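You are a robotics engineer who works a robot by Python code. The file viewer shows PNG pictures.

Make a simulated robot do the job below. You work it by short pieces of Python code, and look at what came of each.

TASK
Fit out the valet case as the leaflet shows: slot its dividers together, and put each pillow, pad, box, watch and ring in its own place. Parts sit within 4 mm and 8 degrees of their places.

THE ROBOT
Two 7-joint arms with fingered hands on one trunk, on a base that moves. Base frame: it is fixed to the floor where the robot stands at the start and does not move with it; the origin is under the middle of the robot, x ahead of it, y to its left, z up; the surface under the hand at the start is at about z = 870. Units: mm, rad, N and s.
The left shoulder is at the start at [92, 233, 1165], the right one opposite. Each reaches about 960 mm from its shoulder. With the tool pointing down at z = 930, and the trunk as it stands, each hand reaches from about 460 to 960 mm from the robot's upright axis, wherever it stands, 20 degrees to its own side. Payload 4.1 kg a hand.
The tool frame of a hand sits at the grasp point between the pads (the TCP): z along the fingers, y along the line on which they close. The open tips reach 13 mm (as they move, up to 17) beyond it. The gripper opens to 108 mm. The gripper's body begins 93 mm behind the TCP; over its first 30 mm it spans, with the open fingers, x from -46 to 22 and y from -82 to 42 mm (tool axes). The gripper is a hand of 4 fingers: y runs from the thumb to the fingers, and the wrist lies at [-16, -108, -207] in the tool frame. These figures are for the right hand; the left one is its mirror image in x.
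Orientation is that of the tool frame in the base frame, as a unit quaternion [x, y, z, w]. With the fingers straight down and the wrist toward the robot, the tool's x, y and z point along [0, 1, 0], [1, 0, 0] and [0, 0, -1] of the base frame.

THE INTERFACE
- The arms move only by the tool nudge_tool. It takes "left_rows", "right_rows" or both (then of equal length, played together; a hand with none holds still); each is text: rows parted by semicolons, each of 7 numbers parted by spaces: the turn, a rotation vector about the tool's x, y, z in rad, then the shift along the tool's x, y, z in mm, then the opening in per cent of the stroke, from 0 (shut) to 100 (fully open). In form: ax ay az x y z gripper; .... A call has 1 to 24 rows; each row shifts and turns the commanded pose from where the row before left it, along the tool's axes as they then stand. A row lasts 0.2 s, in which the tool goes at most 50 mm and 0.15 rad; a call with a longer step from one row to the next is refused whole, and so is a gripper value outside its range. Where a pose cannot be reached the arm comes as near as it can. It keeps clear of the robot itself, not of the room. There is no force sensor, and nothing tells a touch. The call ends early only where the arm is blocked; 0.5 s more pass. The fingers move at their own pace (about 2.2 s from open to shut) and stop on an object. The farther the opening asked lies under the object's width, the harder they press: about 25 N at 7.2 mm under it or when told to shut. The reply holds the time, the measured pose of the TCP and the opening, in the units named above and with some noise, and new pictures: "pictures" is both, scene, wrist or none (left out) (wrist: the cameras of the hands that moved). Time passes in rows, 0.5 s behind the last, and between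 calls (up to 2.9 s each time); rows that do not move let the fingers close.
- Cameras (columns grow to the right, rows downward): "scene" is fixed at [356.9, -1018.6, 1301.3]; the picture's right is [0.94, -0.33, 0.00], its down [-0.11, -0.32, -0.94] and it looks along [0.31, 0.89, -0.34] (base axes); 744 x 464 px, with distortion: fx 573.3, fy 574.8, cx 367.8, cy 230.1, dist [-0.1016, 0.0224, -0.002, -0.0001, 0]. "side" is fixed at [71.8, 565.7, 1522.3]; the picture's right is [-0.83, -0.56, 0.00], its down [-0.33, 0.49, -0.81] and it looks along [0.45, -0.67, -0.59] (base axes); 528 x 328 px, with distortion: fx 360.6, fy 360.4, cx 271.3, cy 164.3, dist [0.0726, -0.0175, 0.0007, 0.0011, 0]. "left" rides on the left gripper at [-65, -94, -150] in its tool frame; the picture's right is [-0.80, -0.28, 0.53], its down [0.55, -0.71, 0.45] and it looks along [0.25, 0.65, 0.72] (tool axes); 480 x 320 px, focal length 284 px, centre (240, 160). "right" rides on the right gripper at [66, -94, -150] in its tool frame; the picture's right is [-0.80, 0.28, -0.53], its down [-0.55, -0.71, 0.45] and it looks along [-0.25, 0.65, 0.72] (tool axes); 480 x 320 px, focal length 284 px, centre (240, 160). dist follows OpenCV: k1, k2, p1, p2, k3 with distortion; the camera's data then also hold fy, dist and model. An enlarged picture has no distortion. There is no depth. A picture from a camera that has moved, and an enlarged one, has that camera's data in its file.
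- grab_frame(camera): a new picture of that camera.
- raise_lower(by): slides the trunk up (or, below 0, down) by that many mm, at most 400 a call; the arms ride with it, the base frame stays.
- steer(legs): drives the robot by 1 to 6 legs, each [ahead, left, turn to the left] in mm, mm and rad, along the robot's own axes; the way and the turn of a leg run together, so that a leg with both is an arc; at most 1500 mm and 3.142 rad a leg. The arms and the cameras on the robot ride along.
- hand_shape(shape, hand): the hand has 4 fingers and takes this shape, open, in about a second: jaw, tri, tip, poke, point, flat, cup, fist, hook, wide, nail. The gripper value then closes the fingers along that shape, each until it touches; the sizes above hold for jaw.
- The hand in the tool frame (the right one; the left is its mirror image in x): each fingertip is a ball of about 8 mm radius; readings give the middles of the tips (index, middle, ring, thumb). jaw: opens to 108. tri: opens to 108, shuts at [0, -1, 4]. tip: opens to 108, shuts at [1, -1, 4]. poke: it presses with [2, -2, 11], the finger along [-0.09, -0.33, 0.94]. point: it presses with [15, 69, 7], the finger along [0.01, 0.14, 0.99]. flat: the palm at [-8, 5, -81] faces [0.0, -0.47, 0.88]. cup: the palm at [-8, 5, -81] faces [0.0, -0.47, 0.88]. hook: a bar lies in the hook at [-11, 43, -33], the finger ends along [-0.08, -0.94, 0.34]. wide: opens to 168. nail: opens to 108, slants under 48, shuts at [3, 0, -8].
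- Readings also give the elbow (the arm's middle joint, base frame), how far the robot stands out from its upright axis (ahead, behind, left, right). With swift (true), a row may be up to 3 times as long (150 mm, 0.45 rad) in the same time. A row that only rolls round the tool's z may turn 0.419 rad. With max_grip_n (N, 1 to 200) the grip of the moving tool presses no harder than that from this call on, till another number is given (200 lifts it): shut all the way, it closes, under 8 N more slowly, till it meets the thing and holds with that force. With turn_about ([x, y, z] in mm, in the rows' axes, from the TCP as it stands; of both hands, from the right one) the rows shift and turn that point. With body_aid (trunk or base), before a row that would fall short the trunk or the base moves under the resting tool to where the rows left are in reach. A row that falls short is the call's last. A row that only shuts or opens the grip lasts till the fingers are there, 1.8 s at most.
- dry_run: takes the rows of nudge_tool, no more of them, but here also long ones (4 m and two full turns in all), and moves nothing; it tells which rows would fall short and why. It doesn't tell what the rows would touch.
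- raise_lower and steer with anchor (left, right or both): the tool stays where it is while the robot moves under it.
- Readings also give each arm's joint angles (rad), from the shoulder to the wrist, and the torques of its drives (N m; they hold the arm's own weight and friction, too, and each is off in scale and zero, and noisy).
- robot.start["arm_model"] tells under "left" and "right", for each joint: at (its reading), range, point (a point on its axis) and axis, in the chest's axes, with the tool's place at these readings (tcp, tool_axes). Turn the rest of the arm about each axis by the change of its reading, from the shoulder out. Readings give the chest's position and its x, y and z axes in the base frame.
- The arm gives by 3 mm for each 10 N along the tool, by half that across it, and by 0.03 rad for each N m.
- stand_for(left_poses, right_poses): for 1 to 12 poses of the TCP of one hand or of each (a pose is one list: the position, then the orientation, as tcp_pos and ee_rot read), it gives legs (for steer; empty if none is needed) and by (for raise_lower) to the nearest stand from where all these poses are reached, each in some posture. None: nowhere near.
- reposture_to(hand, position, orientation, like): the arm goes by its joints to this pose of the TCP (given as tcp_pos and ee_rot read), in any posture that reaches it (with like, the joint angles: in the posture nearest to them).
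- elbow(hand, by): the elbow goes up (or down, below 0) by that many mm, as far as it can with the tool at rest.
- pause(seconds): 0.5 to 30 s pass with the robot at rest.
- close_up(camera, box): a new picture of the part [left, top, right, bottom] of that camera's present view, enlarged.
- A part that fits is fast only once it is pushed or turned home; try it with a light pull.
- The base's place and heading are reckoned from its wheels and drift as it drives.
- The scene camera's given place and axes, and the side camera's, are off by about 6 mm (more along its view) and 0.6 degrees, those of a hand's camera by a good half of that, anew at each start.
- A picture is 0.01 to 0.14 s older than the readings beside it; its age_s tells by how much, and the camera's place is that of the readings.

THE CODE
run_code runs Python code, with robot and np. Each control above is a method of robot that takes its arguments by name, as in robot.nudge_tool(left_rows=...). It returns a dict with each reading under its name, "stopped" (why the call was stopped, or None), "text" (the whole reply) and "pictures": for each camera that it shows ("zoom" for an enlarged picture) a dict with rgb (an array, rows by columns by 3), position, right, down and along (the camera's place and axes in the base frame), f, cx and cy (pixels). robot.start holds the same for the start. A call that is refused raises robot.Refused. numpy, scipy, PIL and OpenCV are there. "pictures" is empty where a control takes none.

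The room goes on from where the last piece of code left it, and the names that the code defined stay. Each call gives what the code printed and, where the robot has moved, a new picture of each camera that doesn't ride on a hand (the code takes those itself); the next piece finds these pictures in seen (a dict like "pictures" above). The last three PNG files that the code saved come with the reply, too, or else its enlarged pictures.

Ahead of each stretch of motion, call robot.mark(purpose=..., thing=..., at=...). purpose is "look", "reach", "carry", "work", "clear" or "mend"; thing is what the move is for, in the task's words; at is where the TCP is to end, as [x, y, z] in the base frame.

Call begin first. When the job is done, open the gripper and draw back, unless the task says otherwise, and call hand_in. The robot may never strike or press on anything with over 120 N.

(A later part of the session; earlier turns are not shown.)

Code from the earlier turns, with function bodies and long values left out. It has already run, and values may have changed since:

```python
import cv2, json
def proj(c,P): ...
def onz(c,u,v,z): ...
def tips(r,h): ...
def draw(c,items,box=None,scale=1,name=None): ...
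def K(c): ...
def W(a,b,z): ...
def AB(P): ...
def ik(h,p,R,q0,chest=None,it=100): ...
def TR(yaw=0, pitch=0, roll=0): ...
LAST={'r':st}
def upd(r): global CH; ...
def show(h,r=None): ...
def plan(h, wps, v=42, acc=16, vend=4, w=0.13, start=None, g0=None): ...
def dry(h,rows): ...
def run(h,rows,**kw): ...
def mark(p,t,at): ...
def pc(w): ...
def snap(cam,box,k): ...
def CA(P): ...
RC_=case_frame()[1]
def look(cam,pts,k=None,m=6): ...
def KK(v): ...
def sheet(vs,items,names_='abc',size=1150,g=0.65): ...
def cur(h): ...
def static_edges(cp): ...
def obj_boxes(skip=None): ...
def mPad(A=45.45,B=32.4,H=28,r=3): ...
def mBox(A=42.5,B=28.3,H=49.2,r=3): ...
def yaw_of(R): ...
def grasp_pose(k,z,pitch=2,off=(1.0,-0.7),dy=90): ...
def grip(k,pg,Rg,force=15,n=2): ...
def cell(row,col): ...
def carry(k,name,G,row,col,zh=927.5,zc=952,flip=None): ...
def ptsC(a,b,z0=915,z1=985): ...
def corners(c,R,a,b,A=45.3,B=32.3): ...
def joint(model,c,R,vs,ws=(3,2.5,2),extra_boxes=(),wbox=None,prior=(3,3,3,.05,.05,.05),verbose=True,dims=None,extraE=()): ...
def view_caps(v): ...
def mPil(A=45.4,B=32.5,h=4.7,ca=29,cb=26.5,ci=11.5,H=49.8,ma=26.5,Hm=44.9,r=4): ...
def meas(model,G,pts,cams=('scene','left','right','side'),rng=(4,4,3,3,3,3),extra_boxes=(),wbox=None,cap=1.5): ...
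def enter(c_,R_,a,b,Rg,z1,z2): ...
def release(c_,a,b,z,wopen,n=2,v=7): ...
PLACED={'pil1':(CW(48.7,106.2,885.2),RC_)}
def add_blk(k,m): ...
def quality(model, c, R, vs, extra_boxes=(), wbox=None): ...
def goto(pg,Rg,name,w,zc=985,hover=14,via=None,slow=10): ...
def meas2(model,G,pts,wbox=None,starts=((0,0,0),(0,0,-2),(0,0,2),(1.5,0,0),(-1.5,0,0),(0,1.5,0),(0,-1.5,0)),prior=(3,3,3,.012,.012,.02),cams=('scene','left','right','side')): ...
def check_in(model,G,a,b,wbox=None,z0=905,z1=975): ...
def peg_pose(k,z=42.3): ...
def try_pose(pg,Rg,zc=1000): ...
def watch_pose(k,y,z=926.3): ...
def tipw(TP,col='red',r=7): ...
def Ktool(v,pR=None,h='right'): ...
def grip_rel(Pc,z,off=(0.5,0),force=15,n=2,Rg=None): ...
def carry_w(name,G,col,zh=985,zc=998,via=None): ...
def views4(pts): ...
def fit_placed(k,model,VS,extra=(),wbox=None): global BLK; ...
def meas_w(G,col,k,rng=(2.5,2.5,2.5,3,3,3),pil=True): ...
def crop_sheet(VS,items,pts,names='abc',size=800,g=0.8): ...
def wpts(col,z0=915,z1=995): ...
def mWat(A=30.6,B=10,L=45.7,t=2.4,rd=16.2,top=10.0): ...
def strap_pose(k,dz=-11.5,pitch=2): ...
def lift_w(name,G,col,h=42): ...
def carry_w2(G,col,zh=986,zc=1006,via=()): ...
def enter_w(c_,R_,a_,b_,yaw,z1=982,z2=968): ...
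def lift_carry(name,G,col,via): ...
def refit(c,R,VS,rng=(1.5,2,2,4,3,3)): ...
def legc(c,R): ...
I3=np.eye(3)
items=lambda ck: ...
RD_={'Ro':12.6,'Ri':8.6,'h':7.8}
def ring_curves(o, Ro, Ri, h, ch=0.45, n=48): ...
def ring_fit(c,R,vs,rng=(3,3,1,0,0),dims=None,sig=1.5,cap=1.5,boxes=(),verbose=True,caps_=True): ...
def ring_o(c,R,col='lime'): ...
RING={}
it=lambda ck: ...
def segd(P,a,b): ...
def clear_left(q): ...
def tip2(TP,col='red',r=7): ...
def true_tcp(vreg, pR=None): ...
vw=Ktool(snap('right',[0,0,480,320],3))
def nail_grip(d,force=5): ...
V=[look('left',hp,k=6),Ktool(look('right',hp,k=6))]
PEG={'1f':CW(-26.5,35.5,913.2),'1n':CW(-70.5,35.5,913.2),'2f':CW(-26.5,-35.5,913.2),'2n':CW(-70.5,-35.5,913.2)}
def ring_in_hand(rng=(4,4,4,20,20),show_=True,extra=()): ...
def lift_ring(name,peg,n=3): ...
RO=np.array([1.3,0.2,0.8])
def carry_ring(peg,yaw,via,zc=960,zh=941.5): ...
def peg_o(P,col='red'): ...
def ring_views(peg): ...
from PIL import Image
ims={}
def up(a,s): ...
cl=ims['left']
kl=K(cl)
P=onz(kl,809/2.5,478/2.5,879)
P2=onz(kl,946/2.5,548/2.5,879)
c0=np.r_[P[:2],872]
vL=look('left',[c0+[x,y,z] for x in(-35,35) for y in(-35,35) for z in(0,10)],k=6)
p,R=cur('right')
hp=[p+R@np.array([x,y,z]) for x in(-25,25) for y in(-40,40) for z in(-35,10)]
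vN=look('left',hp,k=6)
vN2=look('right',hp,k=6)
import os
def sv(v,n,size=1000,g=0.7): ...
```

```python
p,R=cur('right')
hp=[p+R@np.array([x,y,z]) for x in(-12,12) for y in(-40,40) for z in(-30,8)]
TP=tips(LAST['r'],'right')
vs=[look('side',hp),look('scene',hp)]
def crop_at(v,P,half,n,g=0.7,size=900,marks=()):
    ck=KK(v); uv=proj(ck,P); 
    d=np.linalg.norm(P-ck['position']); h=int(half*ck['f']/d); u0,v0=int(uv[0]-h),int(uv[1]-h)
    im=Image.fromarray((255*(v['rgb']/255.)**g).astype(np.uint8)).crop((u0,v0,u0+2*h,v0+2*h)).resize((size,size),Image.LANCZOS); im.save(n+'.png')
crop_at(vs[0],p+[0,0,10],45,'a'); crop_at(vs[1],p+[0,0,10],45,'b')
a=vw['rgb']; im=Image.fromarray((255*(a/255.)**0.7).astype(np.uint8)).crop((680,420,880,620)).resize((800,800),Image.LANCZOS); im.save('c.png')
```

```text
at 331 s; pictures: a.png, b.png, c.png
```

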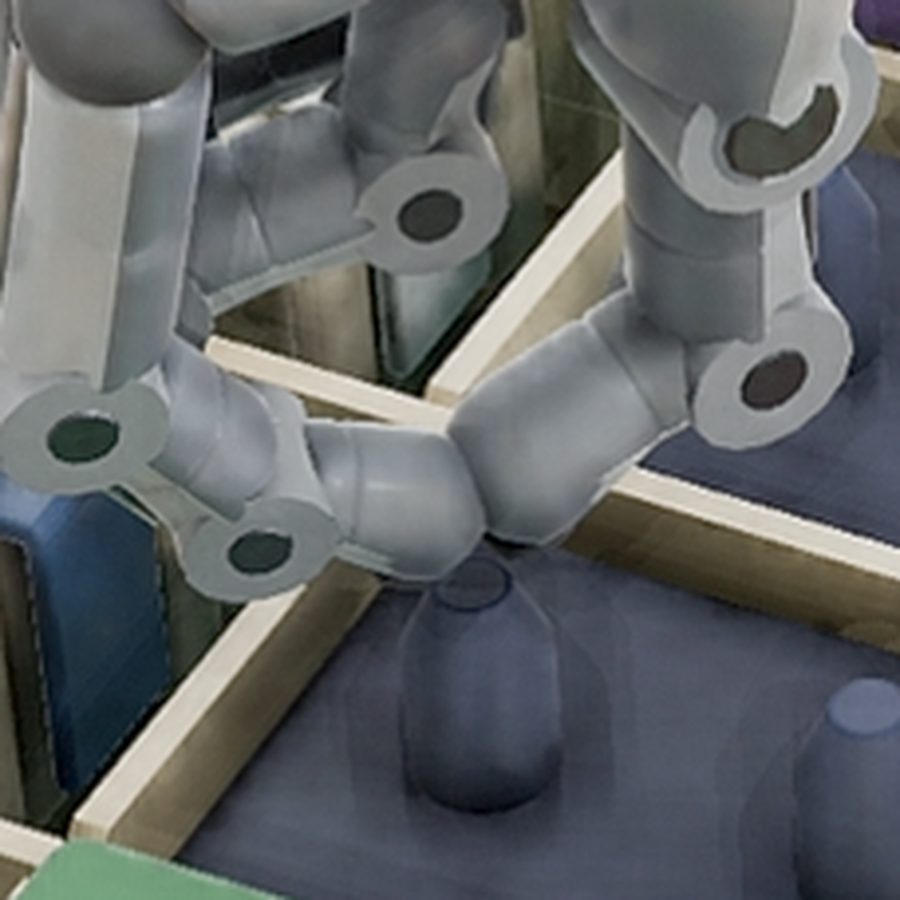

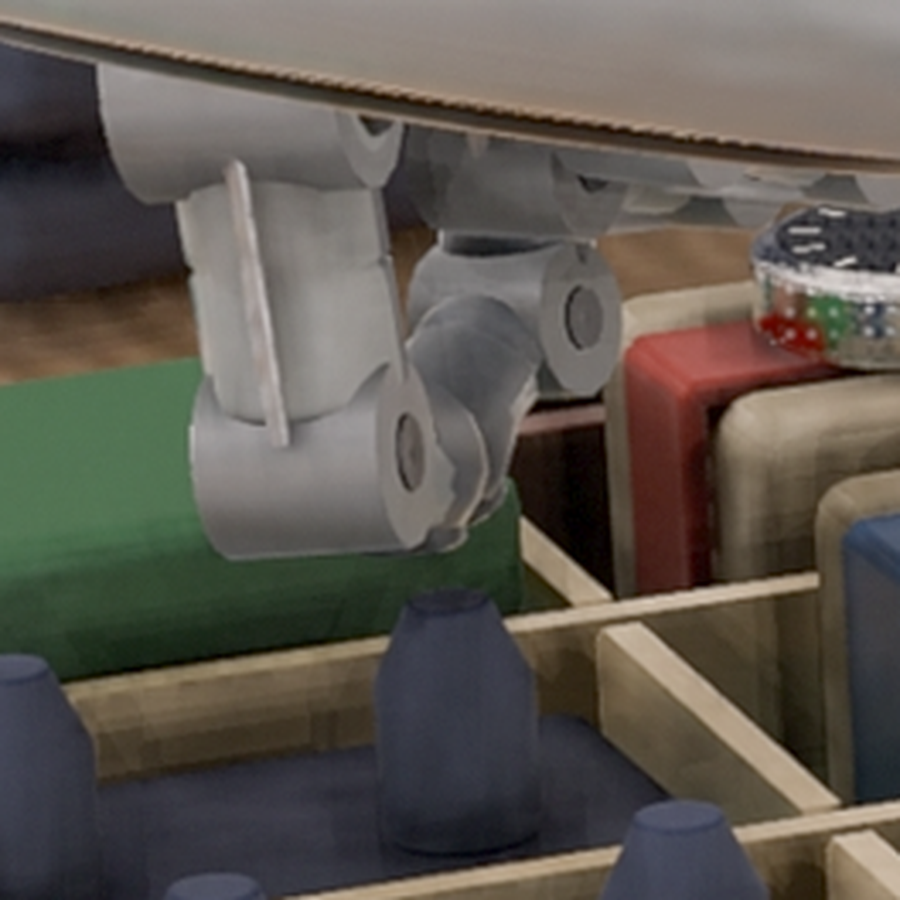

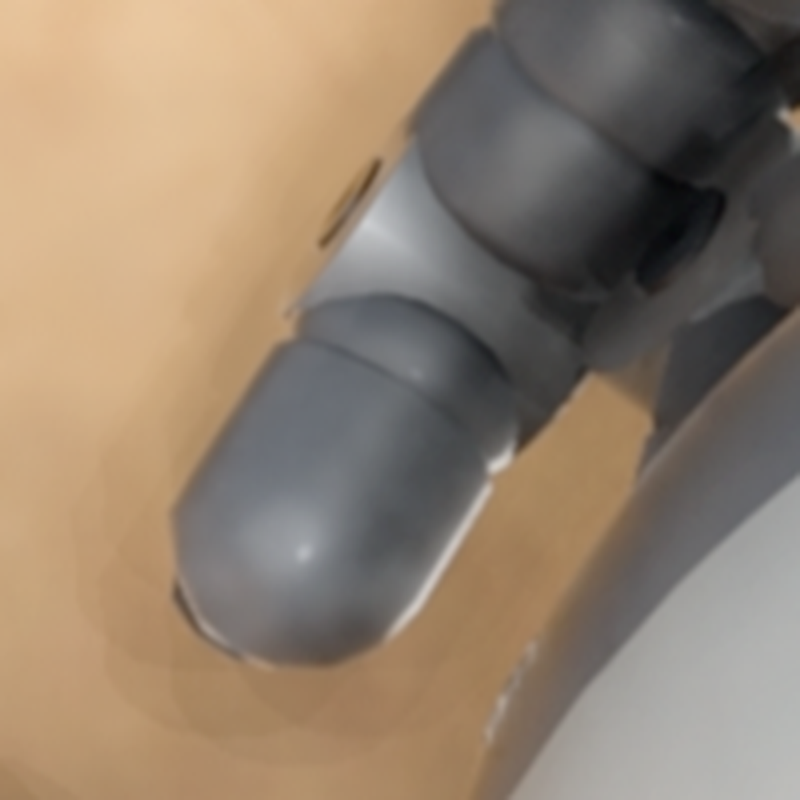

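```python
cS,RS=ring_fit(np.r_[W(553.5,151,872.1)],I3,[vL],rng=(4,4,0.01,0,0))
RING['S2']=(cS,RS)
vG=look('left',[RING['G2'][0]+[x,y,z] for x in(-25,25) for y in(-25,25) for z in(0,10)],k=6)
cG,_=ring_fit(RING['G2'][0],I3,[vG],rng=(4,4,0.01,0,0))
p,R=cur('right'); Rg=TR(25,0)
ph=np.r_[(RING['G2'][0]-Rg@RO)[:2],897]
wps=[dict(p=p+[0,0,18],R=R,g=pc(35),r=12),dict(p=np.r_[ph[:2],960],R=Rg,r=30),dict(p=ph,v=20)]
rows,PPp,RRp=plan('right',wps,v=38,acc=14)
print(len(rows),dry('right',rows)['text'][:80]); print(np.array([AB(x) for x in PPp]).round(0).tolist())
q=np.array(LAST['r']['right_joint angles']); cl=[]
for P_,R__ in zip(PPp,RRp): q,_,_=ik('right',P_,R__,q); cl.append(round(clear_left(q)))
print(cl,q.round(2))
for yaw in(30,35,40,45,50):
    q2,e1,e2=ik('right',PEG['1n']+[0,0,9],TR(yaw,0),q); print(yaw,q2.round(2),e1,e2)
print([j['range'] for j in robot.start['arm_model']['right']['joints']] if 'joints' in robot.start['arm_model']['right'] else robot.start['arm_model']['right'])
```

```text
ring ab [554.19 152.9  872.09] case [ 23.21 172.38 872.09] normal [-0.  0.  1.] x [ 0.41  1.98 -0.01 -0.   -0.  ] score 0.93 [118]
ring ab [461.93 185.33 872.1 ] case [-68.66 205.9  872.1 ] normal [0. 0. 1.] x [ 0.74  1.62 -0.   -0.    0.  ] score 0.91 [115]
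10 every row is in reach
right fingertips at the last pose, as now bent (base frame
[[507.0, 14.0, 943.0], [507.0, 15.0, 955.0], [501.0, 37.0, 961.0], [491.0, 72.0, 960.0], [482.0, 108.0, 960.0], [472.0, 143.0, 960.0], [465.0, 169.0, 957.0], [462.0, 181.0, 942.0], [461.0, 183.0, 923.0], [461.0, 183.0, 906.0], [461.0, 183.0, 897.0]]
[190, 182, 164, 144, 128, 119, 120, 130, 142, 153, 158] [ 1.32  0.09 -1.54  1.93  0.56 -1.46  1.6 ]
30 [ 1.26  0.56 -1.54  2.32  0.53 -1.35  1.46] 0.0030138607885053506 1.156528637948258e-05
35 [ 1.27  0.59 -1.55  2.31  0.55 -1.27  1.39] 0.00655043265445242 2.825845792517851e-05
40 [ 1.28  0.61 -1.55  2.31  0.57 -1.19  1.31] 0.013485762887900276 6.010002154037354e-05
45 [ 1.3   0.63 -1.56  2.3   0.6  -1.11  1.22] 5.1647853598211985e-06 1.3335440663900784e-08
50 [ 1.31  0.65 -1.57  2.29  0.63 -1.03  1.14] 1.2609167157623552e-05 2.4669166653299615e-08
{'at': [1.07058, 1.53397, -0.24574, 1.89124, -1.59628, 1.72997, -2.51432], 'range': [[-1.15192, 2.96706], [-0.40143, 2.56563], [-2.56563, 2.56563], [0.03491, 2.51327], [-2.86234, 2.86234], [-2.00713, 2.00713], [-3.00197, 3.00197]], 'point': [[65.6, -164.5, 0.7], [84.6, -234.7, 11.7], [117.9, -343.6, 26.6], [216.4, -588.5, 83.0], [288.6, -552.6, 158.2], [379.2, -369.7, 272.0], [412.6, -369.7, 228.3]], 'axis': [[-0.0011, -0.955, 0.2965], [-0.4764, -0.2602, -0.8399], [0.2895, -0.9484, 0.1296], [-0.6894, -0.1126, 0.7156], [0.5391, 0.5801, 0.6107], [-0.4661, 0.8093, -0.3574], [0.6072, -0.0012, -0.7946]], 'slides': [False, False, False, False, False, False, False], 'tcp': [488.8, -353.7, 65.7], 'tool_axes': [[0.0003, 1.0, -0.0012], [1.0, -0.0003, 0.0067], [0.0067, -0.0012, -1.0]]}
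at 331 s; pictures: scene, side, 3154_zoom.png
```

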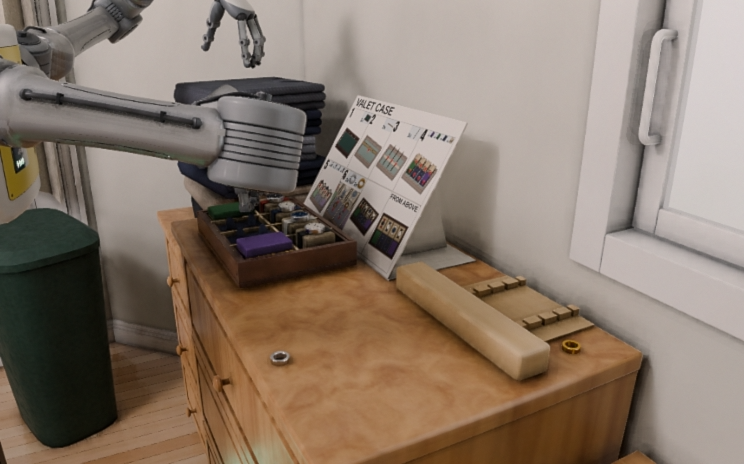

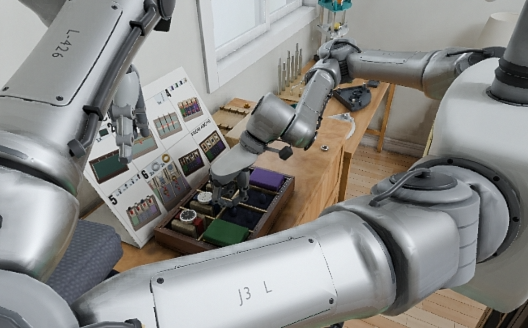

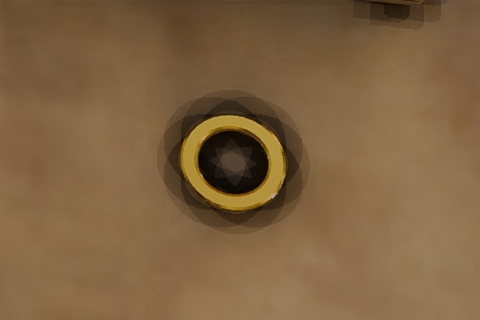

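```python
RING['S2']=(cS-(cG-RING['G2'][0])*[1,1,0],I3)
mark('reach','gold ring',np.r_[ph[:2],871])
r=run('right',rows); print(r['right_fingertips'])
def ring_pre(k,show_=True):
    p,R=cur('right'); c0=RING[k][0]; TP=tips(LAST['r'],'right')
    pts=[c0+[x,y,z] for x in(-18,18) for y in(-18,18) for z in(0,8)]+[TP[i]+[x,y,z] for i in(0,3) for x in(-10,10) for y in(-10,10) for z in(-10,10)]
    v=Ktool(look('right',pts,k=6)); c,_=ring_fit(c0,I3,[v],rng=(5,5,0.01,0,0),cap=3)
    ft=np.array(LAST['r']['right_fingertips']); mid=(ft[0]+ft[3])/2
    print('ring in tool',(R.T@(c-p)).round(2),'tool z tilt',(R[:,2]).round(4),'ring-TCP horiz in tool',(R.T@((c-p)*[1,1,0])).round(2),'mid',mid)
    if show_: sheet([v],lambda ck:ring_o(c,I3)+tip2(TP,r=8),size=900,g=0.7)
    return c,v
cG2,vG2=ring_pre('G2')
```

```text
right t 333.2 ab [460.7 184.  898.1] ypr [24.88  0.1   0.05] w 35.3 q [ 1.32  0.08 -1.55  1.93  0.56 -1.47  1.61] elb [ 445. -154. 1113.] stop None
[[1.4, 25.5, -7.3], [-10.5, -3.6, -51.4], [-27.0, -7.9, -59.5], [-0.7, -26.0, -9.8]]
ring ab [458.69 184.61 872.09] case [-71.91 205.22 872.09] normal [-0.  0.  1.] x [-2.37  0.44 -0.01 -0.   -0.  ] score 0.44 [96]
ring in tool [ 1.64 -1.79 25.79] tool z tilt [ 0.0012  0.0016 -1.    ] ring-TCP horiz in tool [ 1.66 -1.74 -0.  ] mid [ 0.35 -0.25 -8.55]
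at 333 s; pictures: scene, side, a.png
```

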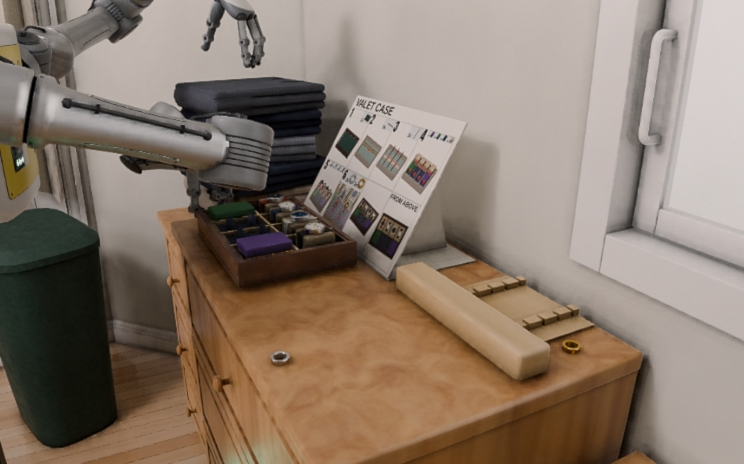

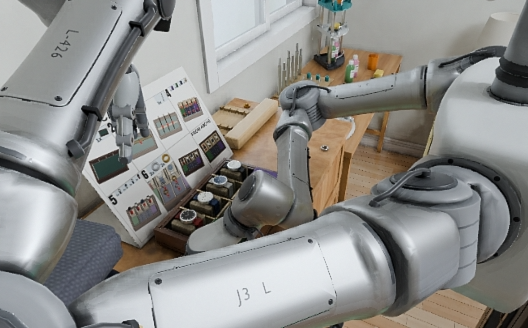

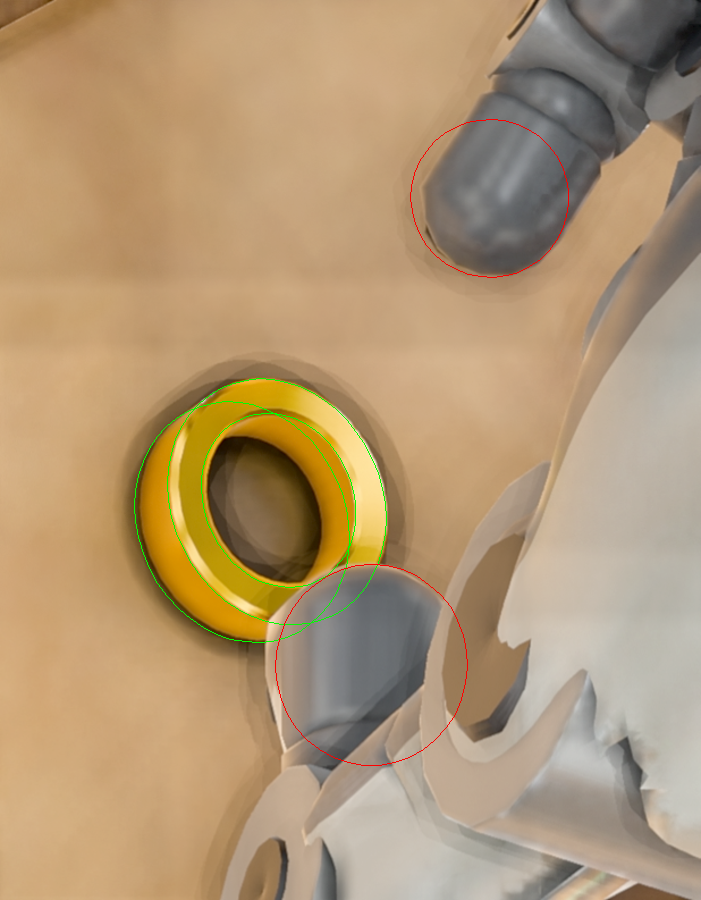

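```python
def hand_pic():
    p,R=cur('right'); hp=[p+R@np.array([x,y,z]) for x in(-16,18) for y in(-26,26) for z in(-16,8)]
    if 'HBOX' not in globals():
        ck=Ktool(dict(ims['right'],cam='right')); uv=proj(KK(ck),np.array(hp)); globals()['HBOX']=[int(uv[:,0].min()),int(uv[:,1].min()),int(uv[:,0].max()),int(uv[:,1].max())]; print(HBOX)
    v=Ktool(snap('right',HBOX,6)); v['pR']=(p,R); v['ft']=LAST['r']['right_fingertips']; v['t']=LAST['r']['t']; return v
h0=hand_pic()
r=nail_grip([0.3,-2.0,28.0],force=5)
h1=hand_pic()
p,R=cur('right'); mark('carry','gold ring',PEG['1n']+[0,0,8])
r=run('right',np.array([np.r_[0,0,0,R.T@np.array([0,0,5.5]),0]]*2),max_grip_n=2.5); print(r['right_fingertips'])
h2=hand_pic()
r=upd(robot.pause(seconds=1.2)); show('right'); print(r['right_fingertips'])
h3=hand_pic()
def side_by_side(hs,n='a',g=0.7):
    a=np.hstack([(255*(h['rgb']/255.)**g).astype(np.uint8) for h in hs]); s=min(1.5,1700/a.shape[1]); Image.fromarray(up(a,s)).save(n+'.png')
side_by_side([h1,h2,h3])
```

```text
[194, 161, 279, 267]
right t 335.3 ab [459.9 183.2 871.4] ypr [2.483e+01 5.100e-01 2.000e-02] w 20.1 q [ 1.3   0.08 -1.6   1.9   0.51 -1.44  1.62] elb [ 443. -157. 1096.] stop None
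aim [459.  183.3 869.9] [[1.6, 20.4, -7.6], [-10.5, -3.6, -51.4], [-27.0, -7.9, -59.5], [1.1, -17.5, -8.0]]
right t 336.2 ab [458.9 182.7 879.9] ypr [24.98  0.21 -0.15] w 21.1 q [ 1.31  0.08 -1.58  1.91  0.53 -1.45  1.62] elb [ 444. -153. 1100.] stop None
[[1.6, 20.4, -7.6], [-9.7, -3.7, -57.0], [-27.1, -6.7, -66.0], [1.0, -17.8, -9.0]]
right t 337.4 ab [459.  182.6 879.8] ypr [24.98  0.21 -0.15] w 21.9 q [ 1.31  0.08 -1.58  1.91  0.53 -1.45  1.62] elb [ 444. -153. 1100.] stop None
[[1.6, 20.4, -7.6], [-9.0, -3.4, -57.0], [-26.6, -6.8, -64.5], [1.0, -17.8, -9.0]]
at 337 s; pictures: scene, side, a.png
```

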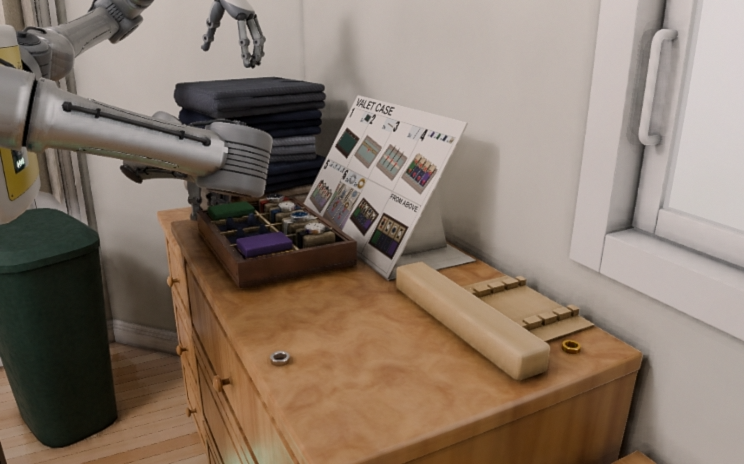

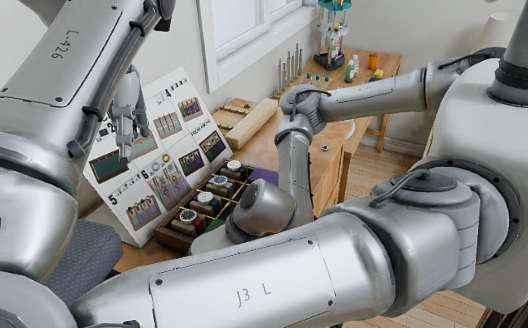

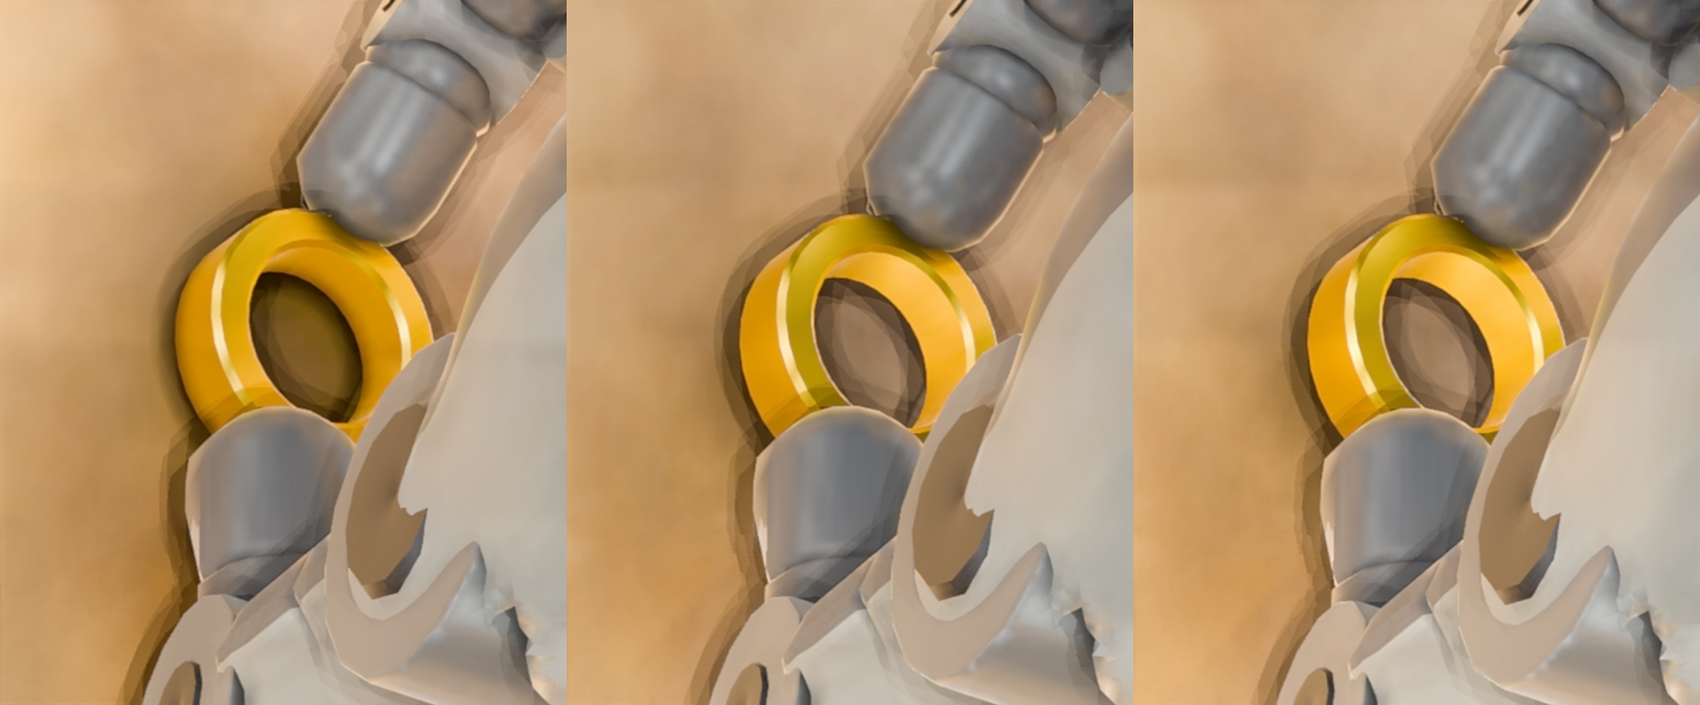

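```python
def disp(a,b,box):
    x0,y0,x1,y1=box
    A=cv2.GaussianBlur(a['rgb'].astype(np.float32),(0,0),1.0); B=cv2.GaussianBlur(b['rgb'].astype(np.float32),(0,0),1.0)
    def gm(I): return np.sqrt(sum(cv2.Sobel(I[...,c],cv2.CV_32F,1,0)**2+cv2.Sobel(I[...,c],cv2.CV_32F,0,1)**2 for c in range(3)))
    A=gm(A);B=gm(B); m=14
    res=cv2.matchTemplate(B[y0-m:y1+m,x0-m:x1+m],A[y0:y1,x0:x1],cv2.TM_CCOEFF_NORMED); j,i=np.unravel_index(res.argmax(),res.shape)
    j=min(max(j,1),2*m-1); i=min(max(i,1),2*m-1)
    fx=0.5*(res[j,i-1]-res[j,i+1])/(res[j,i-1]-2*res[j,i]+res[j,i+1]); fy=0.5*(res[j-1,i]-res[j+1,i])/(res[j-1,i]-2*res[j,i]+res[j+1,i])
    return np.round([i-m+fx,j-m+fy,res.max()],2)
print(h2['rgb'].shape)
BX={'ringL':(150,200,250,350),'ringR':(280,225,390,300),'index':(265,60,440,190),'thumb':(165,380,300,520),'palm':(380,300,480,520)}
for a,b in((h1,h2),(h2,h3)):
    print({k:disp(a,b,bx).tolist() for k,bx in BX.items()})
for h in(h1,h2,h3):
    p,R=h['pR']; c,Rr=ring_fit(p+R@np.array([1.3,1,0.5]),R@np.diag([1,-1,-1.]),[h],rng=(3,3,3,12,12),cap=3,verbose=False); print('in tool',(R.T@(c-p)).round(2),(R.T@Rr[:,2]).round(3))
sheet([h3],lambda ck:ring_o(c,Rr)+tip2(tips(LAST['r'],'right'),r=8),size=900,g=0.7)
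```

```text
(635, 510, 3)
{'ringL': [-1.46, 4.24, 0.86], 'ringR': [-2.05, 6.15, 0.8], 'index': [-0.11, 5.27, 0.85], 'thumb': [0.86, 0.29, 0.92], 'palm': [-0.07, 0.92, 0.96]}
{'ringL': [1.36, -0.37, 0.96], 'ringR': [0.97, -0.01, 0.99], 'index': [0.93, -1.19, 0.98], 'thumb': [0.69, 2.22, 0.92], 'palm': [0.01, 2.75, 0.97]}
in tool [0.  2.8 3.5] [-0.047 -0.011 -0.999]
in tool [0.5  0.75 2.06] [-0.043  0.034 -0.998]
in tool [0.39 0.86 2.06] [-0.043  0.039 -0.998]
at 337 s; pictures: a.png
```

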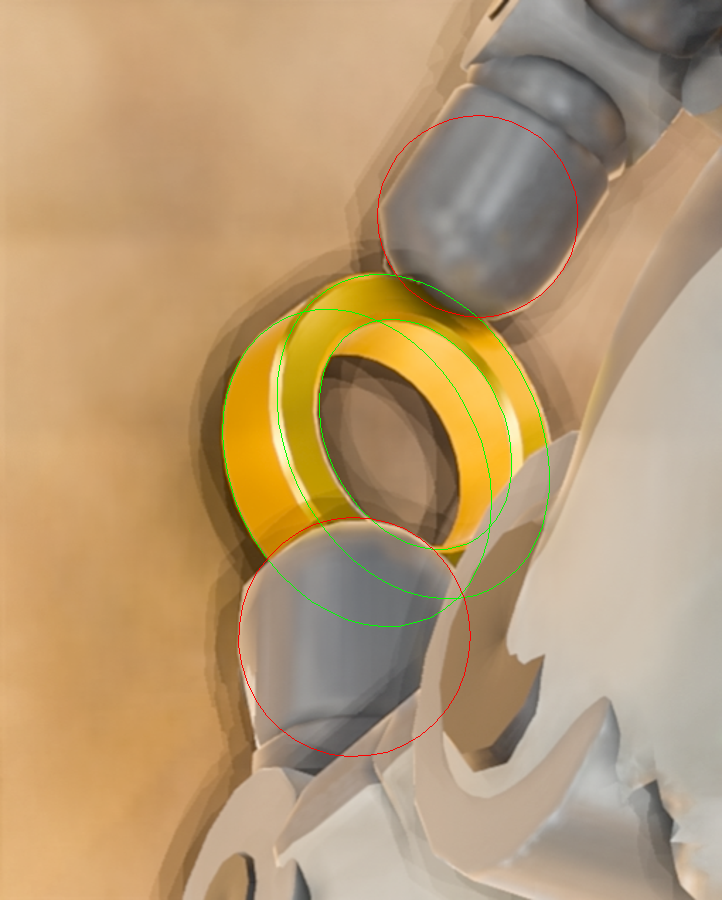

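```python
RO=np.array([1.2,0.4,0.6])
p,R=cur('right')
ok=carry_ring('1n',40,[dict(p=np.r_[p[:2],949],R=R,r=24)],zc=949,zh=942)
h4=hand_pic()
print({k:disp(h3,h4,bx).tolist() for k,bx in BX.items()})
side_by_side([h3,h4])
```

```text
10 every row is in reach

131 [[459.0, 182.0, 880.0], [459.0, 182.0, 892.0], [459.0, 182.0, 915.0], [459.0, 174.0, 945.0], [460.0, 141.0, 949.0], [461.0, 108.0, 949.0], [461.0, 74.0, 949.0], [462.0, 47.0, 949.0], [462.0, 28.0, 949.0], [463.0, 16.0, 948.0], [463.0, 14.0, 943.0]]
right t 339.7 ab [461.9  14.7 942.7] ypr [39.76 -0.34  0.24] w 21.9 q [ 1.28  0.61 -1.48  2.34  0.63 -1.25  1.28] elb [ 451. -349. 1151.] stop None
[[1.6, 20.4, -7.6], [-9.0, -3.4, -57.0], [-26.6, -6.8, -64.5], [1.0, -17.8, -9.0]]
{'ringL': [0.06, 0.39, 0.83], 'ringR': [0.12, 0.89, 0.6], 'index': [1.94, 3.76, 0.57], 'thumb': [0.11, -0.18, 0.9], 'palm': [-0.06, -0.07, 0.88]}
at 340 s; pictures: scene, side, a.png
```

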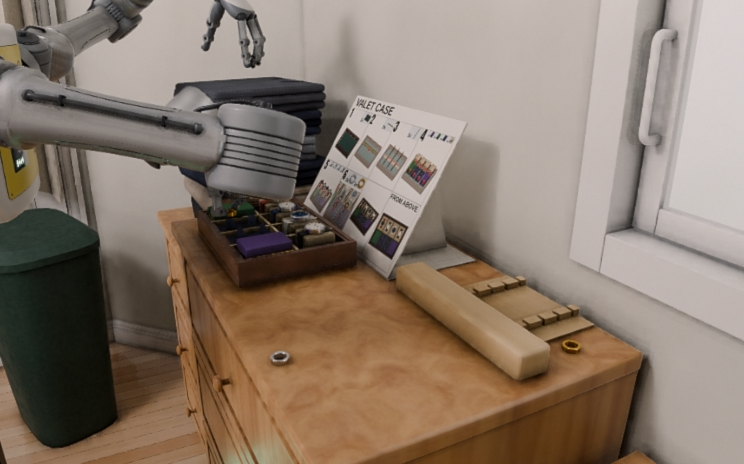

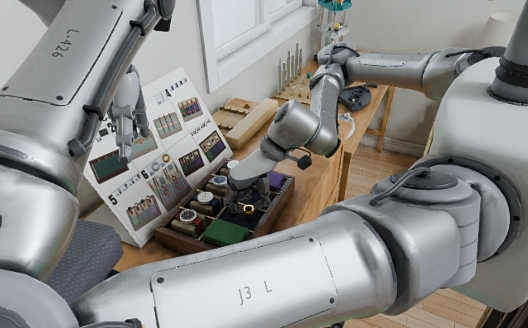

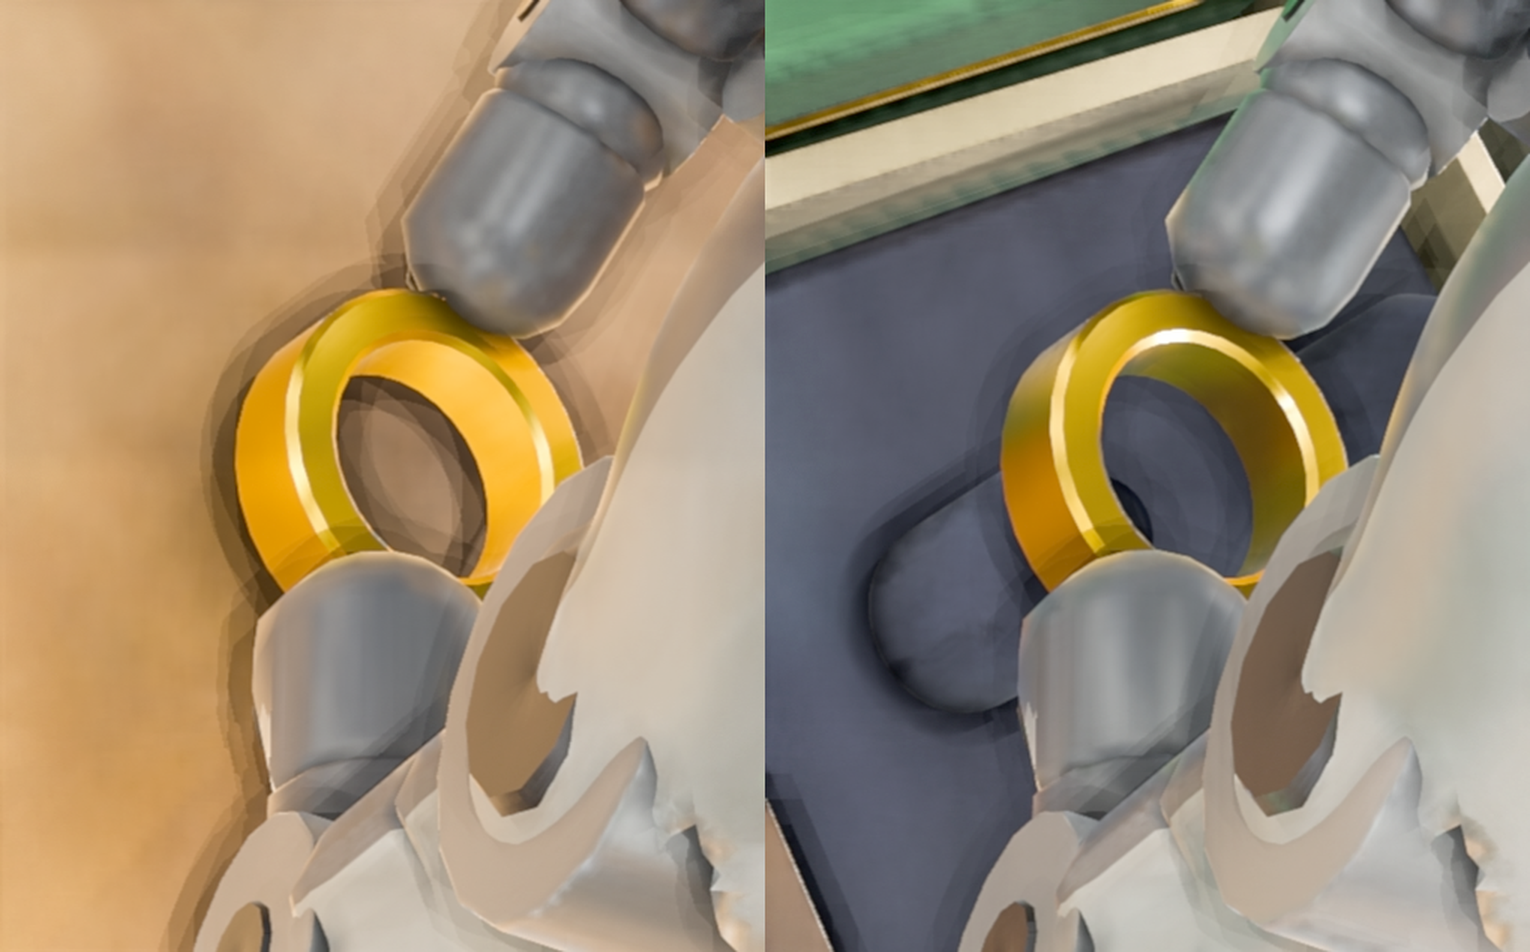

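```python
def ring_vs_peg(peg):
    VS,pts=ring_views(peg); p,R=cur('right')
    c,Rr=ring_fit(p+R@RO,R@np.diag([1,-1,-1.]),VS,rng=(4,4,4,14,14),cap=3)
    d=RC_.T@(c-PEG[peg]); print('ring-peg (case axes)',d.round(2))
    crop_sheet(VS,lambda ck:ring_o(c,Rr)+peg_o(PEG[peg]),[PEG[peg]+np.array([x,y,z]) for x in(-20,20) for y in(-20,20) for z in(0,40)],'abc',700,0.6) if False else None
    return c,Rr,VS
c,Rr,VS=ring_vs_peg('1n')
def quad(VS,items,P,half=32,n='a',g=0.6,size=620):
    out=[]
    for v in VS:
        ck=KK(v); uv=proj(ck,P); d=np.linalg.norm(P-ck['position']); h=half*ck['f']/d
        s=size/(2*h); M=np.array([[s,0,-(uv[0]-h)*s],[0,s,-(uv[1]-h)*s]])
        a=cv2.warpAffine((255*(ck['rgb']/255.)**g).astype(np.uint8),M,(size,size),flags=cv2.INTER_CUBIC)
        c2=dict(ck); c2.update(rgb=a,f=ck['f']*s,cx=(ck['cx']-(uv[0]-h))*s,cy=(ck['cy']-(uv[1]-h))*s)
        if 'fy' in c2: c2['fy']=ck['fy']*s
        draw(c2,items,name='_t.png',scale=1); out.append(np.array(Image.open('_t.png').convert('RGB')))
    os.remove('_t.png')
    while len(out)%2: out.append(out[0]*0)
    Image.fromarray(np.vstack([np.hstack(out[i:i+2]) for i in range(0,len(out),2)])).save(n+'.png')
quad(VS,ring_o(c,Rr)+peg_o(PEG['1n']),PEG['1n']+[0,0,22])
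```

```text
ring ab [462.51  15.49 943.25] case [-70.1   36.07 943.25] normal [ 0.026 -0.028  0.999] x [ 1.   -1.05  1.21 -0.1  -1.89] score 0.56 [67, 75, 84, 103]
ring-peg (case axes) [ 0.4   0.57 30.05]
at 340 s; pictures: a.png
```

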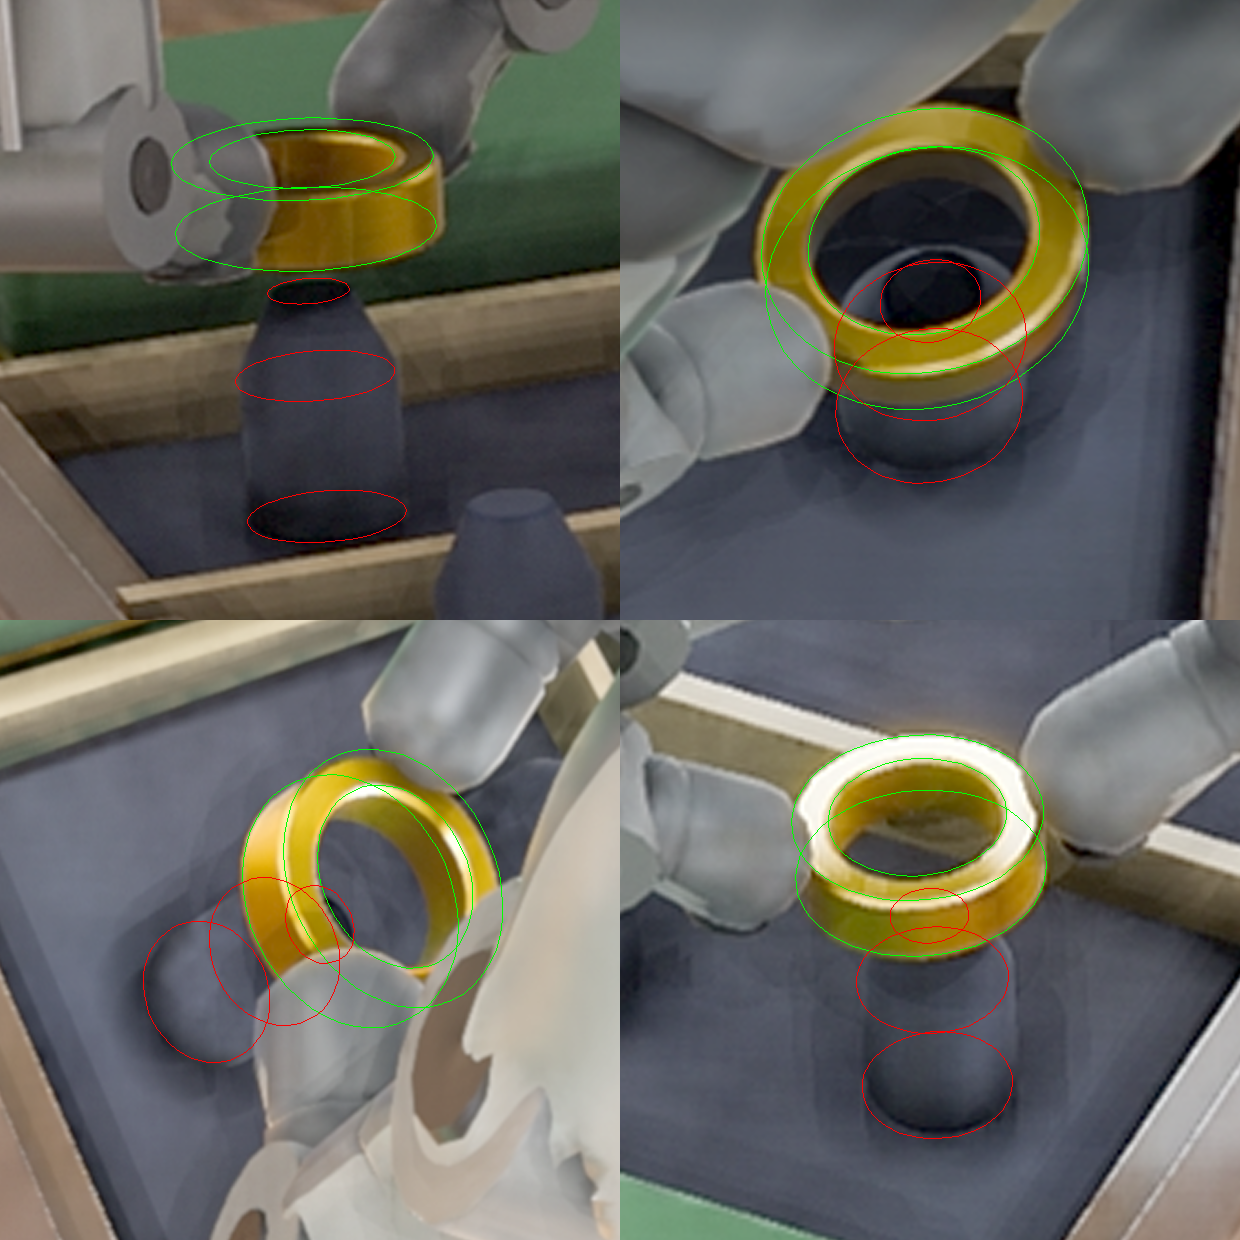

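```python
def lower_ring(dab,dz):
    p,R=cur('right'); d=RC_@np.array([dab[0],dab[1],0])
    rows,_,_=plan('right',[dict(p=p+d+[0,0,-4],R=R,v=6,r=2),dict(p=p+d+[0,0,-dz],v=6)],vend=2)
    r=run('right',rows); print(r['right_fingertips']); return r
r=lower_ring([-0.4,-0.8],20.5)
c,Rr,VS=ring_vs_peg('1n')
quad(VS,ring_o(c,Rr)+peg_o(PEG['1n']),PEG['1n']+[0,0,15],half=50)
```

```text
right t 341.0 ab [463.   13.7 922.6] ypr [39.76 -0.38  0.35] w 21.9 q [ 1.24  0.6  -1.51  2.31  0.58 -1.24  1.27] elb [ 449. -352. 1140.] stop None
[[1.6, 20.4, -7.6], [-9.0, -3.4, -57.0], [-26.6, -6.8, -64.5], [1.0, -17.8, -9.0]]
ring ab [462.5   13.99 922.45] case [-70.12  34.56 922.45] normal [-0.023  0.057  0.998] x [-0.22 -0.69  0.13  0.71  3.7 ] score 0.56 [39, 46, 40, 52]
ring-peg (case axes) [ 0.38 -0.94  9.25]
at 341 s; pictures: scene, side, a.png
```

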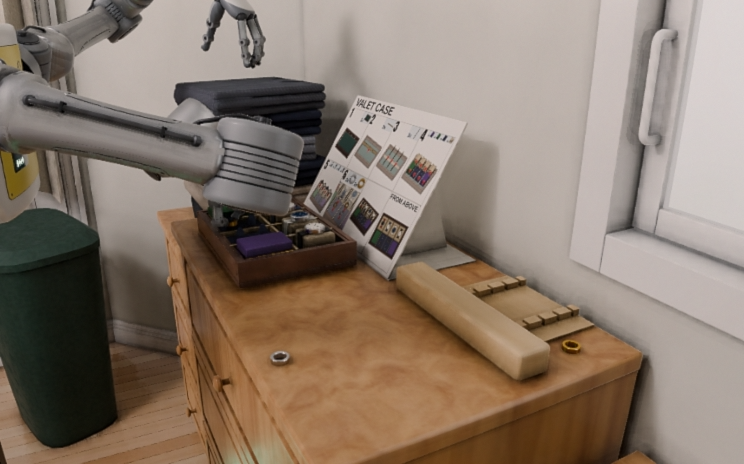

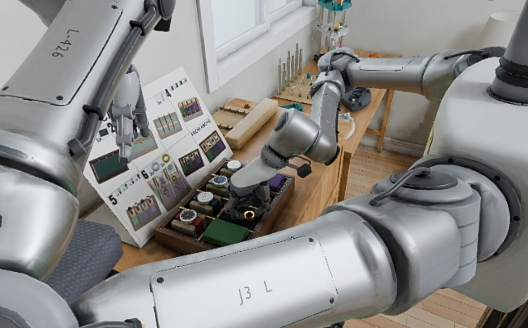

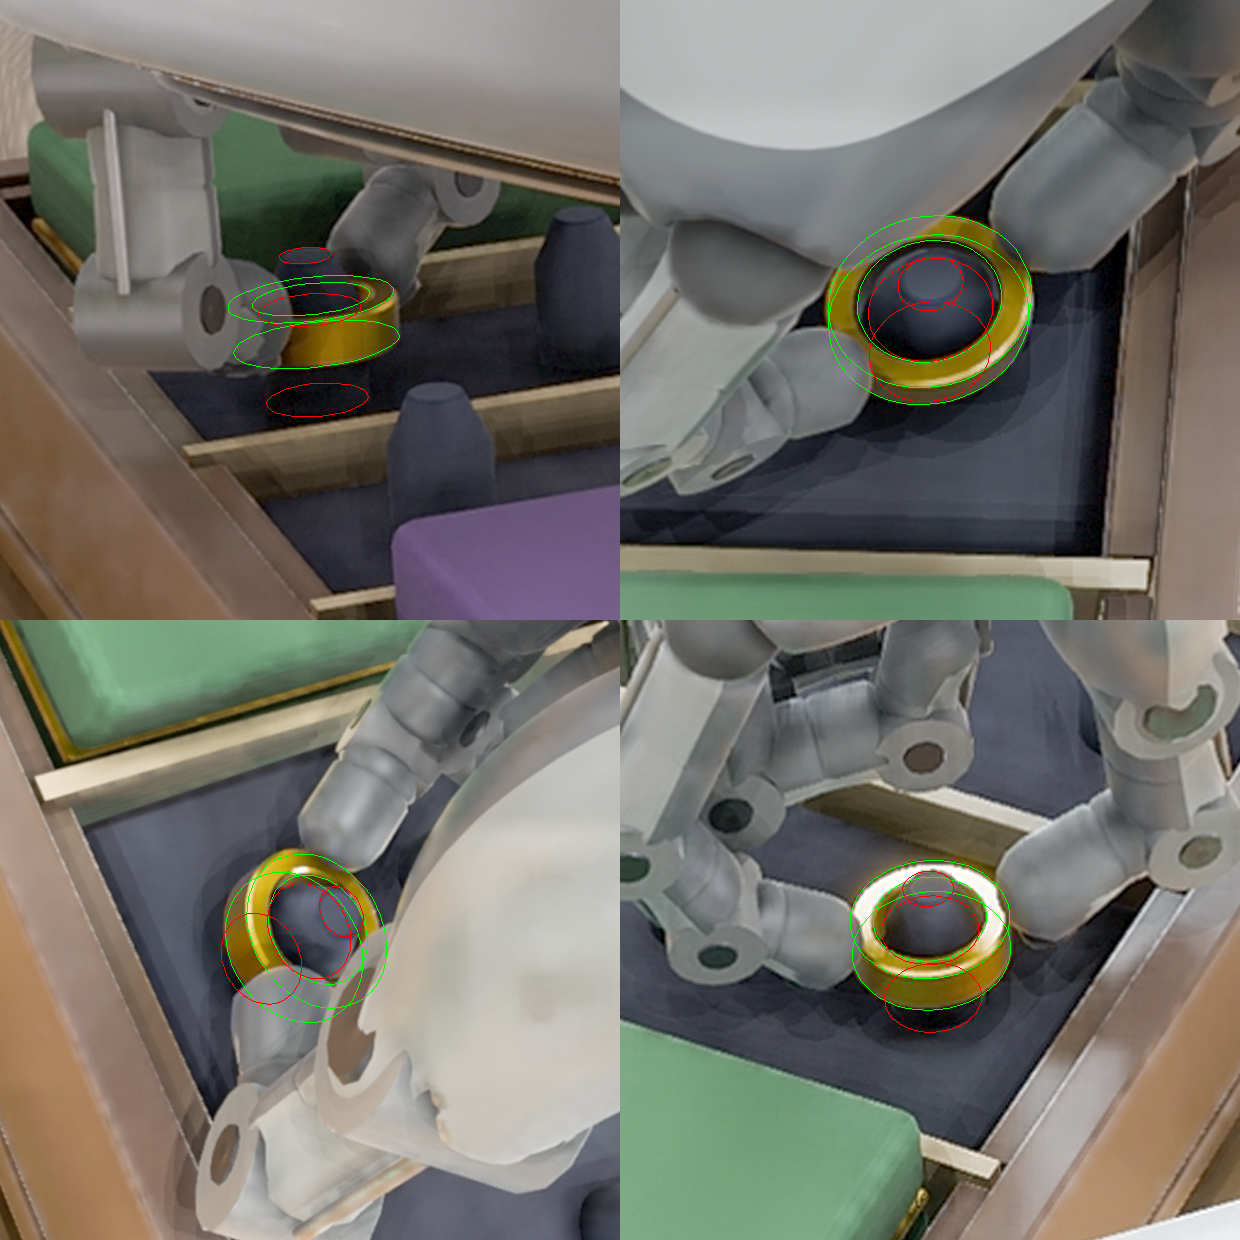

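```python
q=np.array(LAST['r']['right_joint angles'])
for peg in('2n','2f'):
  for yaw in(25,30,35,40,50,70):
    for z in(9,35):
        q2,e1,e2=ik('right',PEG[peg]+[0,0,z],TR(yaw,0),q); print(peg,yaw,z,q2.round(2),round(e1,2))
for yaw in(60,70,80,90,100):
    q2,e1,e2=ik('right',RING['S1'][0],TR(yaw,0),q); print('S1',yaw,q2.round(2),round(e1,2))
print({k:(CA(v[0]).round(1)) for k,v in PLACED.items()})
```

```text
2n 25 9 [ 1.16  0.73 -1.5   2.41  0.49 -1.36  1.43] 0.0
2n 25 35 [ 1.21  0.75 -1.46  2.44  0.57 -1.38  1.44] 0.0
2n 30 9 [ 1.17  0.76 -1.5   2.4   0.51 -1.28  1.35] 0.0
2n 30 35 [ 1.22  0.78 -1.47  2.43  0.58 -1.3   1.36] 0.0
2n 35 9 [ 1.18  0.78 -1.51  2.39  0.54 -1.2   1.27] 0.0
2n 35 35 [ 1.22  0.8  -1.47  2.43  0.61 -1.22  1.27] 0.0
2n 40 9 [ 1.19  0.8  -1.51  2.38  0.57 -1.12  1.18] 0.0
2n 40 35 [ 1.23  0.82 -1.48  2.42  0.64 -1.14  1.18] 0.0
2n 50 9 [ 1.22  0.84 -1.53  2.36  0.65 -0.97  1.  ] 0.0
2n 50 35 [ 1.27  0.86 -1.5   2.39  0.72 -0.99  1.  ] 0.0
2n 70 9 [ 1.36  0.88 -1.63  2.3   0.93 -0.68  0.57] 0.0
2n 70 35 [ 1.4   0.9  -1.59  2.32  1.   -0.7   0.56] 0.0
2f 25 9 [ 1.19  0.73 -1.47  2.28  0.56 -1.27  1.36] 0.0
2f 25 35 [ 1.24  0.75 -1.44  2.31  0.63 -1.29  1.37] 0.0
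2f 30 9 [ 1.2   0.75 -1.48  2.28  0.58 -1.19  1.28] 0.0
2f 30 35 [ 1.24  0.77 -1.44  2.31  0.65 -1.21  1.28] 0.0
2f 35 9 [ 1.21  0.77 -1.48  2.27  0.61 -1.12  1.19] 0.0
2f 35 35 [ 1.25  0.79 -1.45  2.3   0.68 -1.14  1.19] 0.0
2f 40 9 [ 1.22  0.79 -1.49  2.26  0.65 -1.04  1.11] 0.0
2f 40 35 [ 1.27  0.81 -1.46  2.29  0.71 -1.06  1.1 ] 0.0
2f 50 9 [ 1.27  0.82 -1.52  2.24  0.75 -0.89  0.92] 0.0
2f 50 35 [ 1.31  0.84 -1.49  2.26  0.81 -0.91  0.91] 0.0
2f 70 9 [ 1.42  0.85 -1.64  2.17  1.08 -0.61  0.45] 0.0
2f 70 35 [ 1.46  0.87 -1.61  2.19  1.15 -0.64  0.43] 0.0
S1 60 [ 1.3   1.6  -1.82  2.2   1.91 -0.39 -0.73] 0.0
S1 70 [ 1.33  1.56 -1.8   2.12  2.15 -0.52 -1.07] 0.01
S1 80 [ 1.32  1.53 -1.76  2.05  2.26 -0.66 -1.28] 0.0
S1 90 [ 1.31  1.49 -1.72  1.99  2.3  -0.79 -1.44] 0.0
S1 100 [ 1.3   1.45 -1.68  1.95  2.32 -0.92 -1.57] 0.0
{'pil1': array([ 48.7, 106.2, 885.2]), 'pil2': array([ 48.5,  35.5, 885.2]), 'pil3': array([ 48.5, -35.7, 885.2]), 'pil4': array([  48.5, -106.5,  885.2]), 'pad1': array([-48.5,  35.5, 885.2]), 'pad2': array([-48.5, -35.5, 885.2]), 'green': array([-48.5, 106.5, 885.2]), 'purple': array([ -48.5, -106.5,  885.2]), 'wK': array([  48.9, -108. ,  946. ]), 'wB': array([ 47.5,  35.8, 946.6]), 'wR': array([ 47.7, 105.8, 946.5]), 'wW': array([ 48.8, -34.9, 946. ])}
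at 341 s; pictures: none, as the robot has not moved
```

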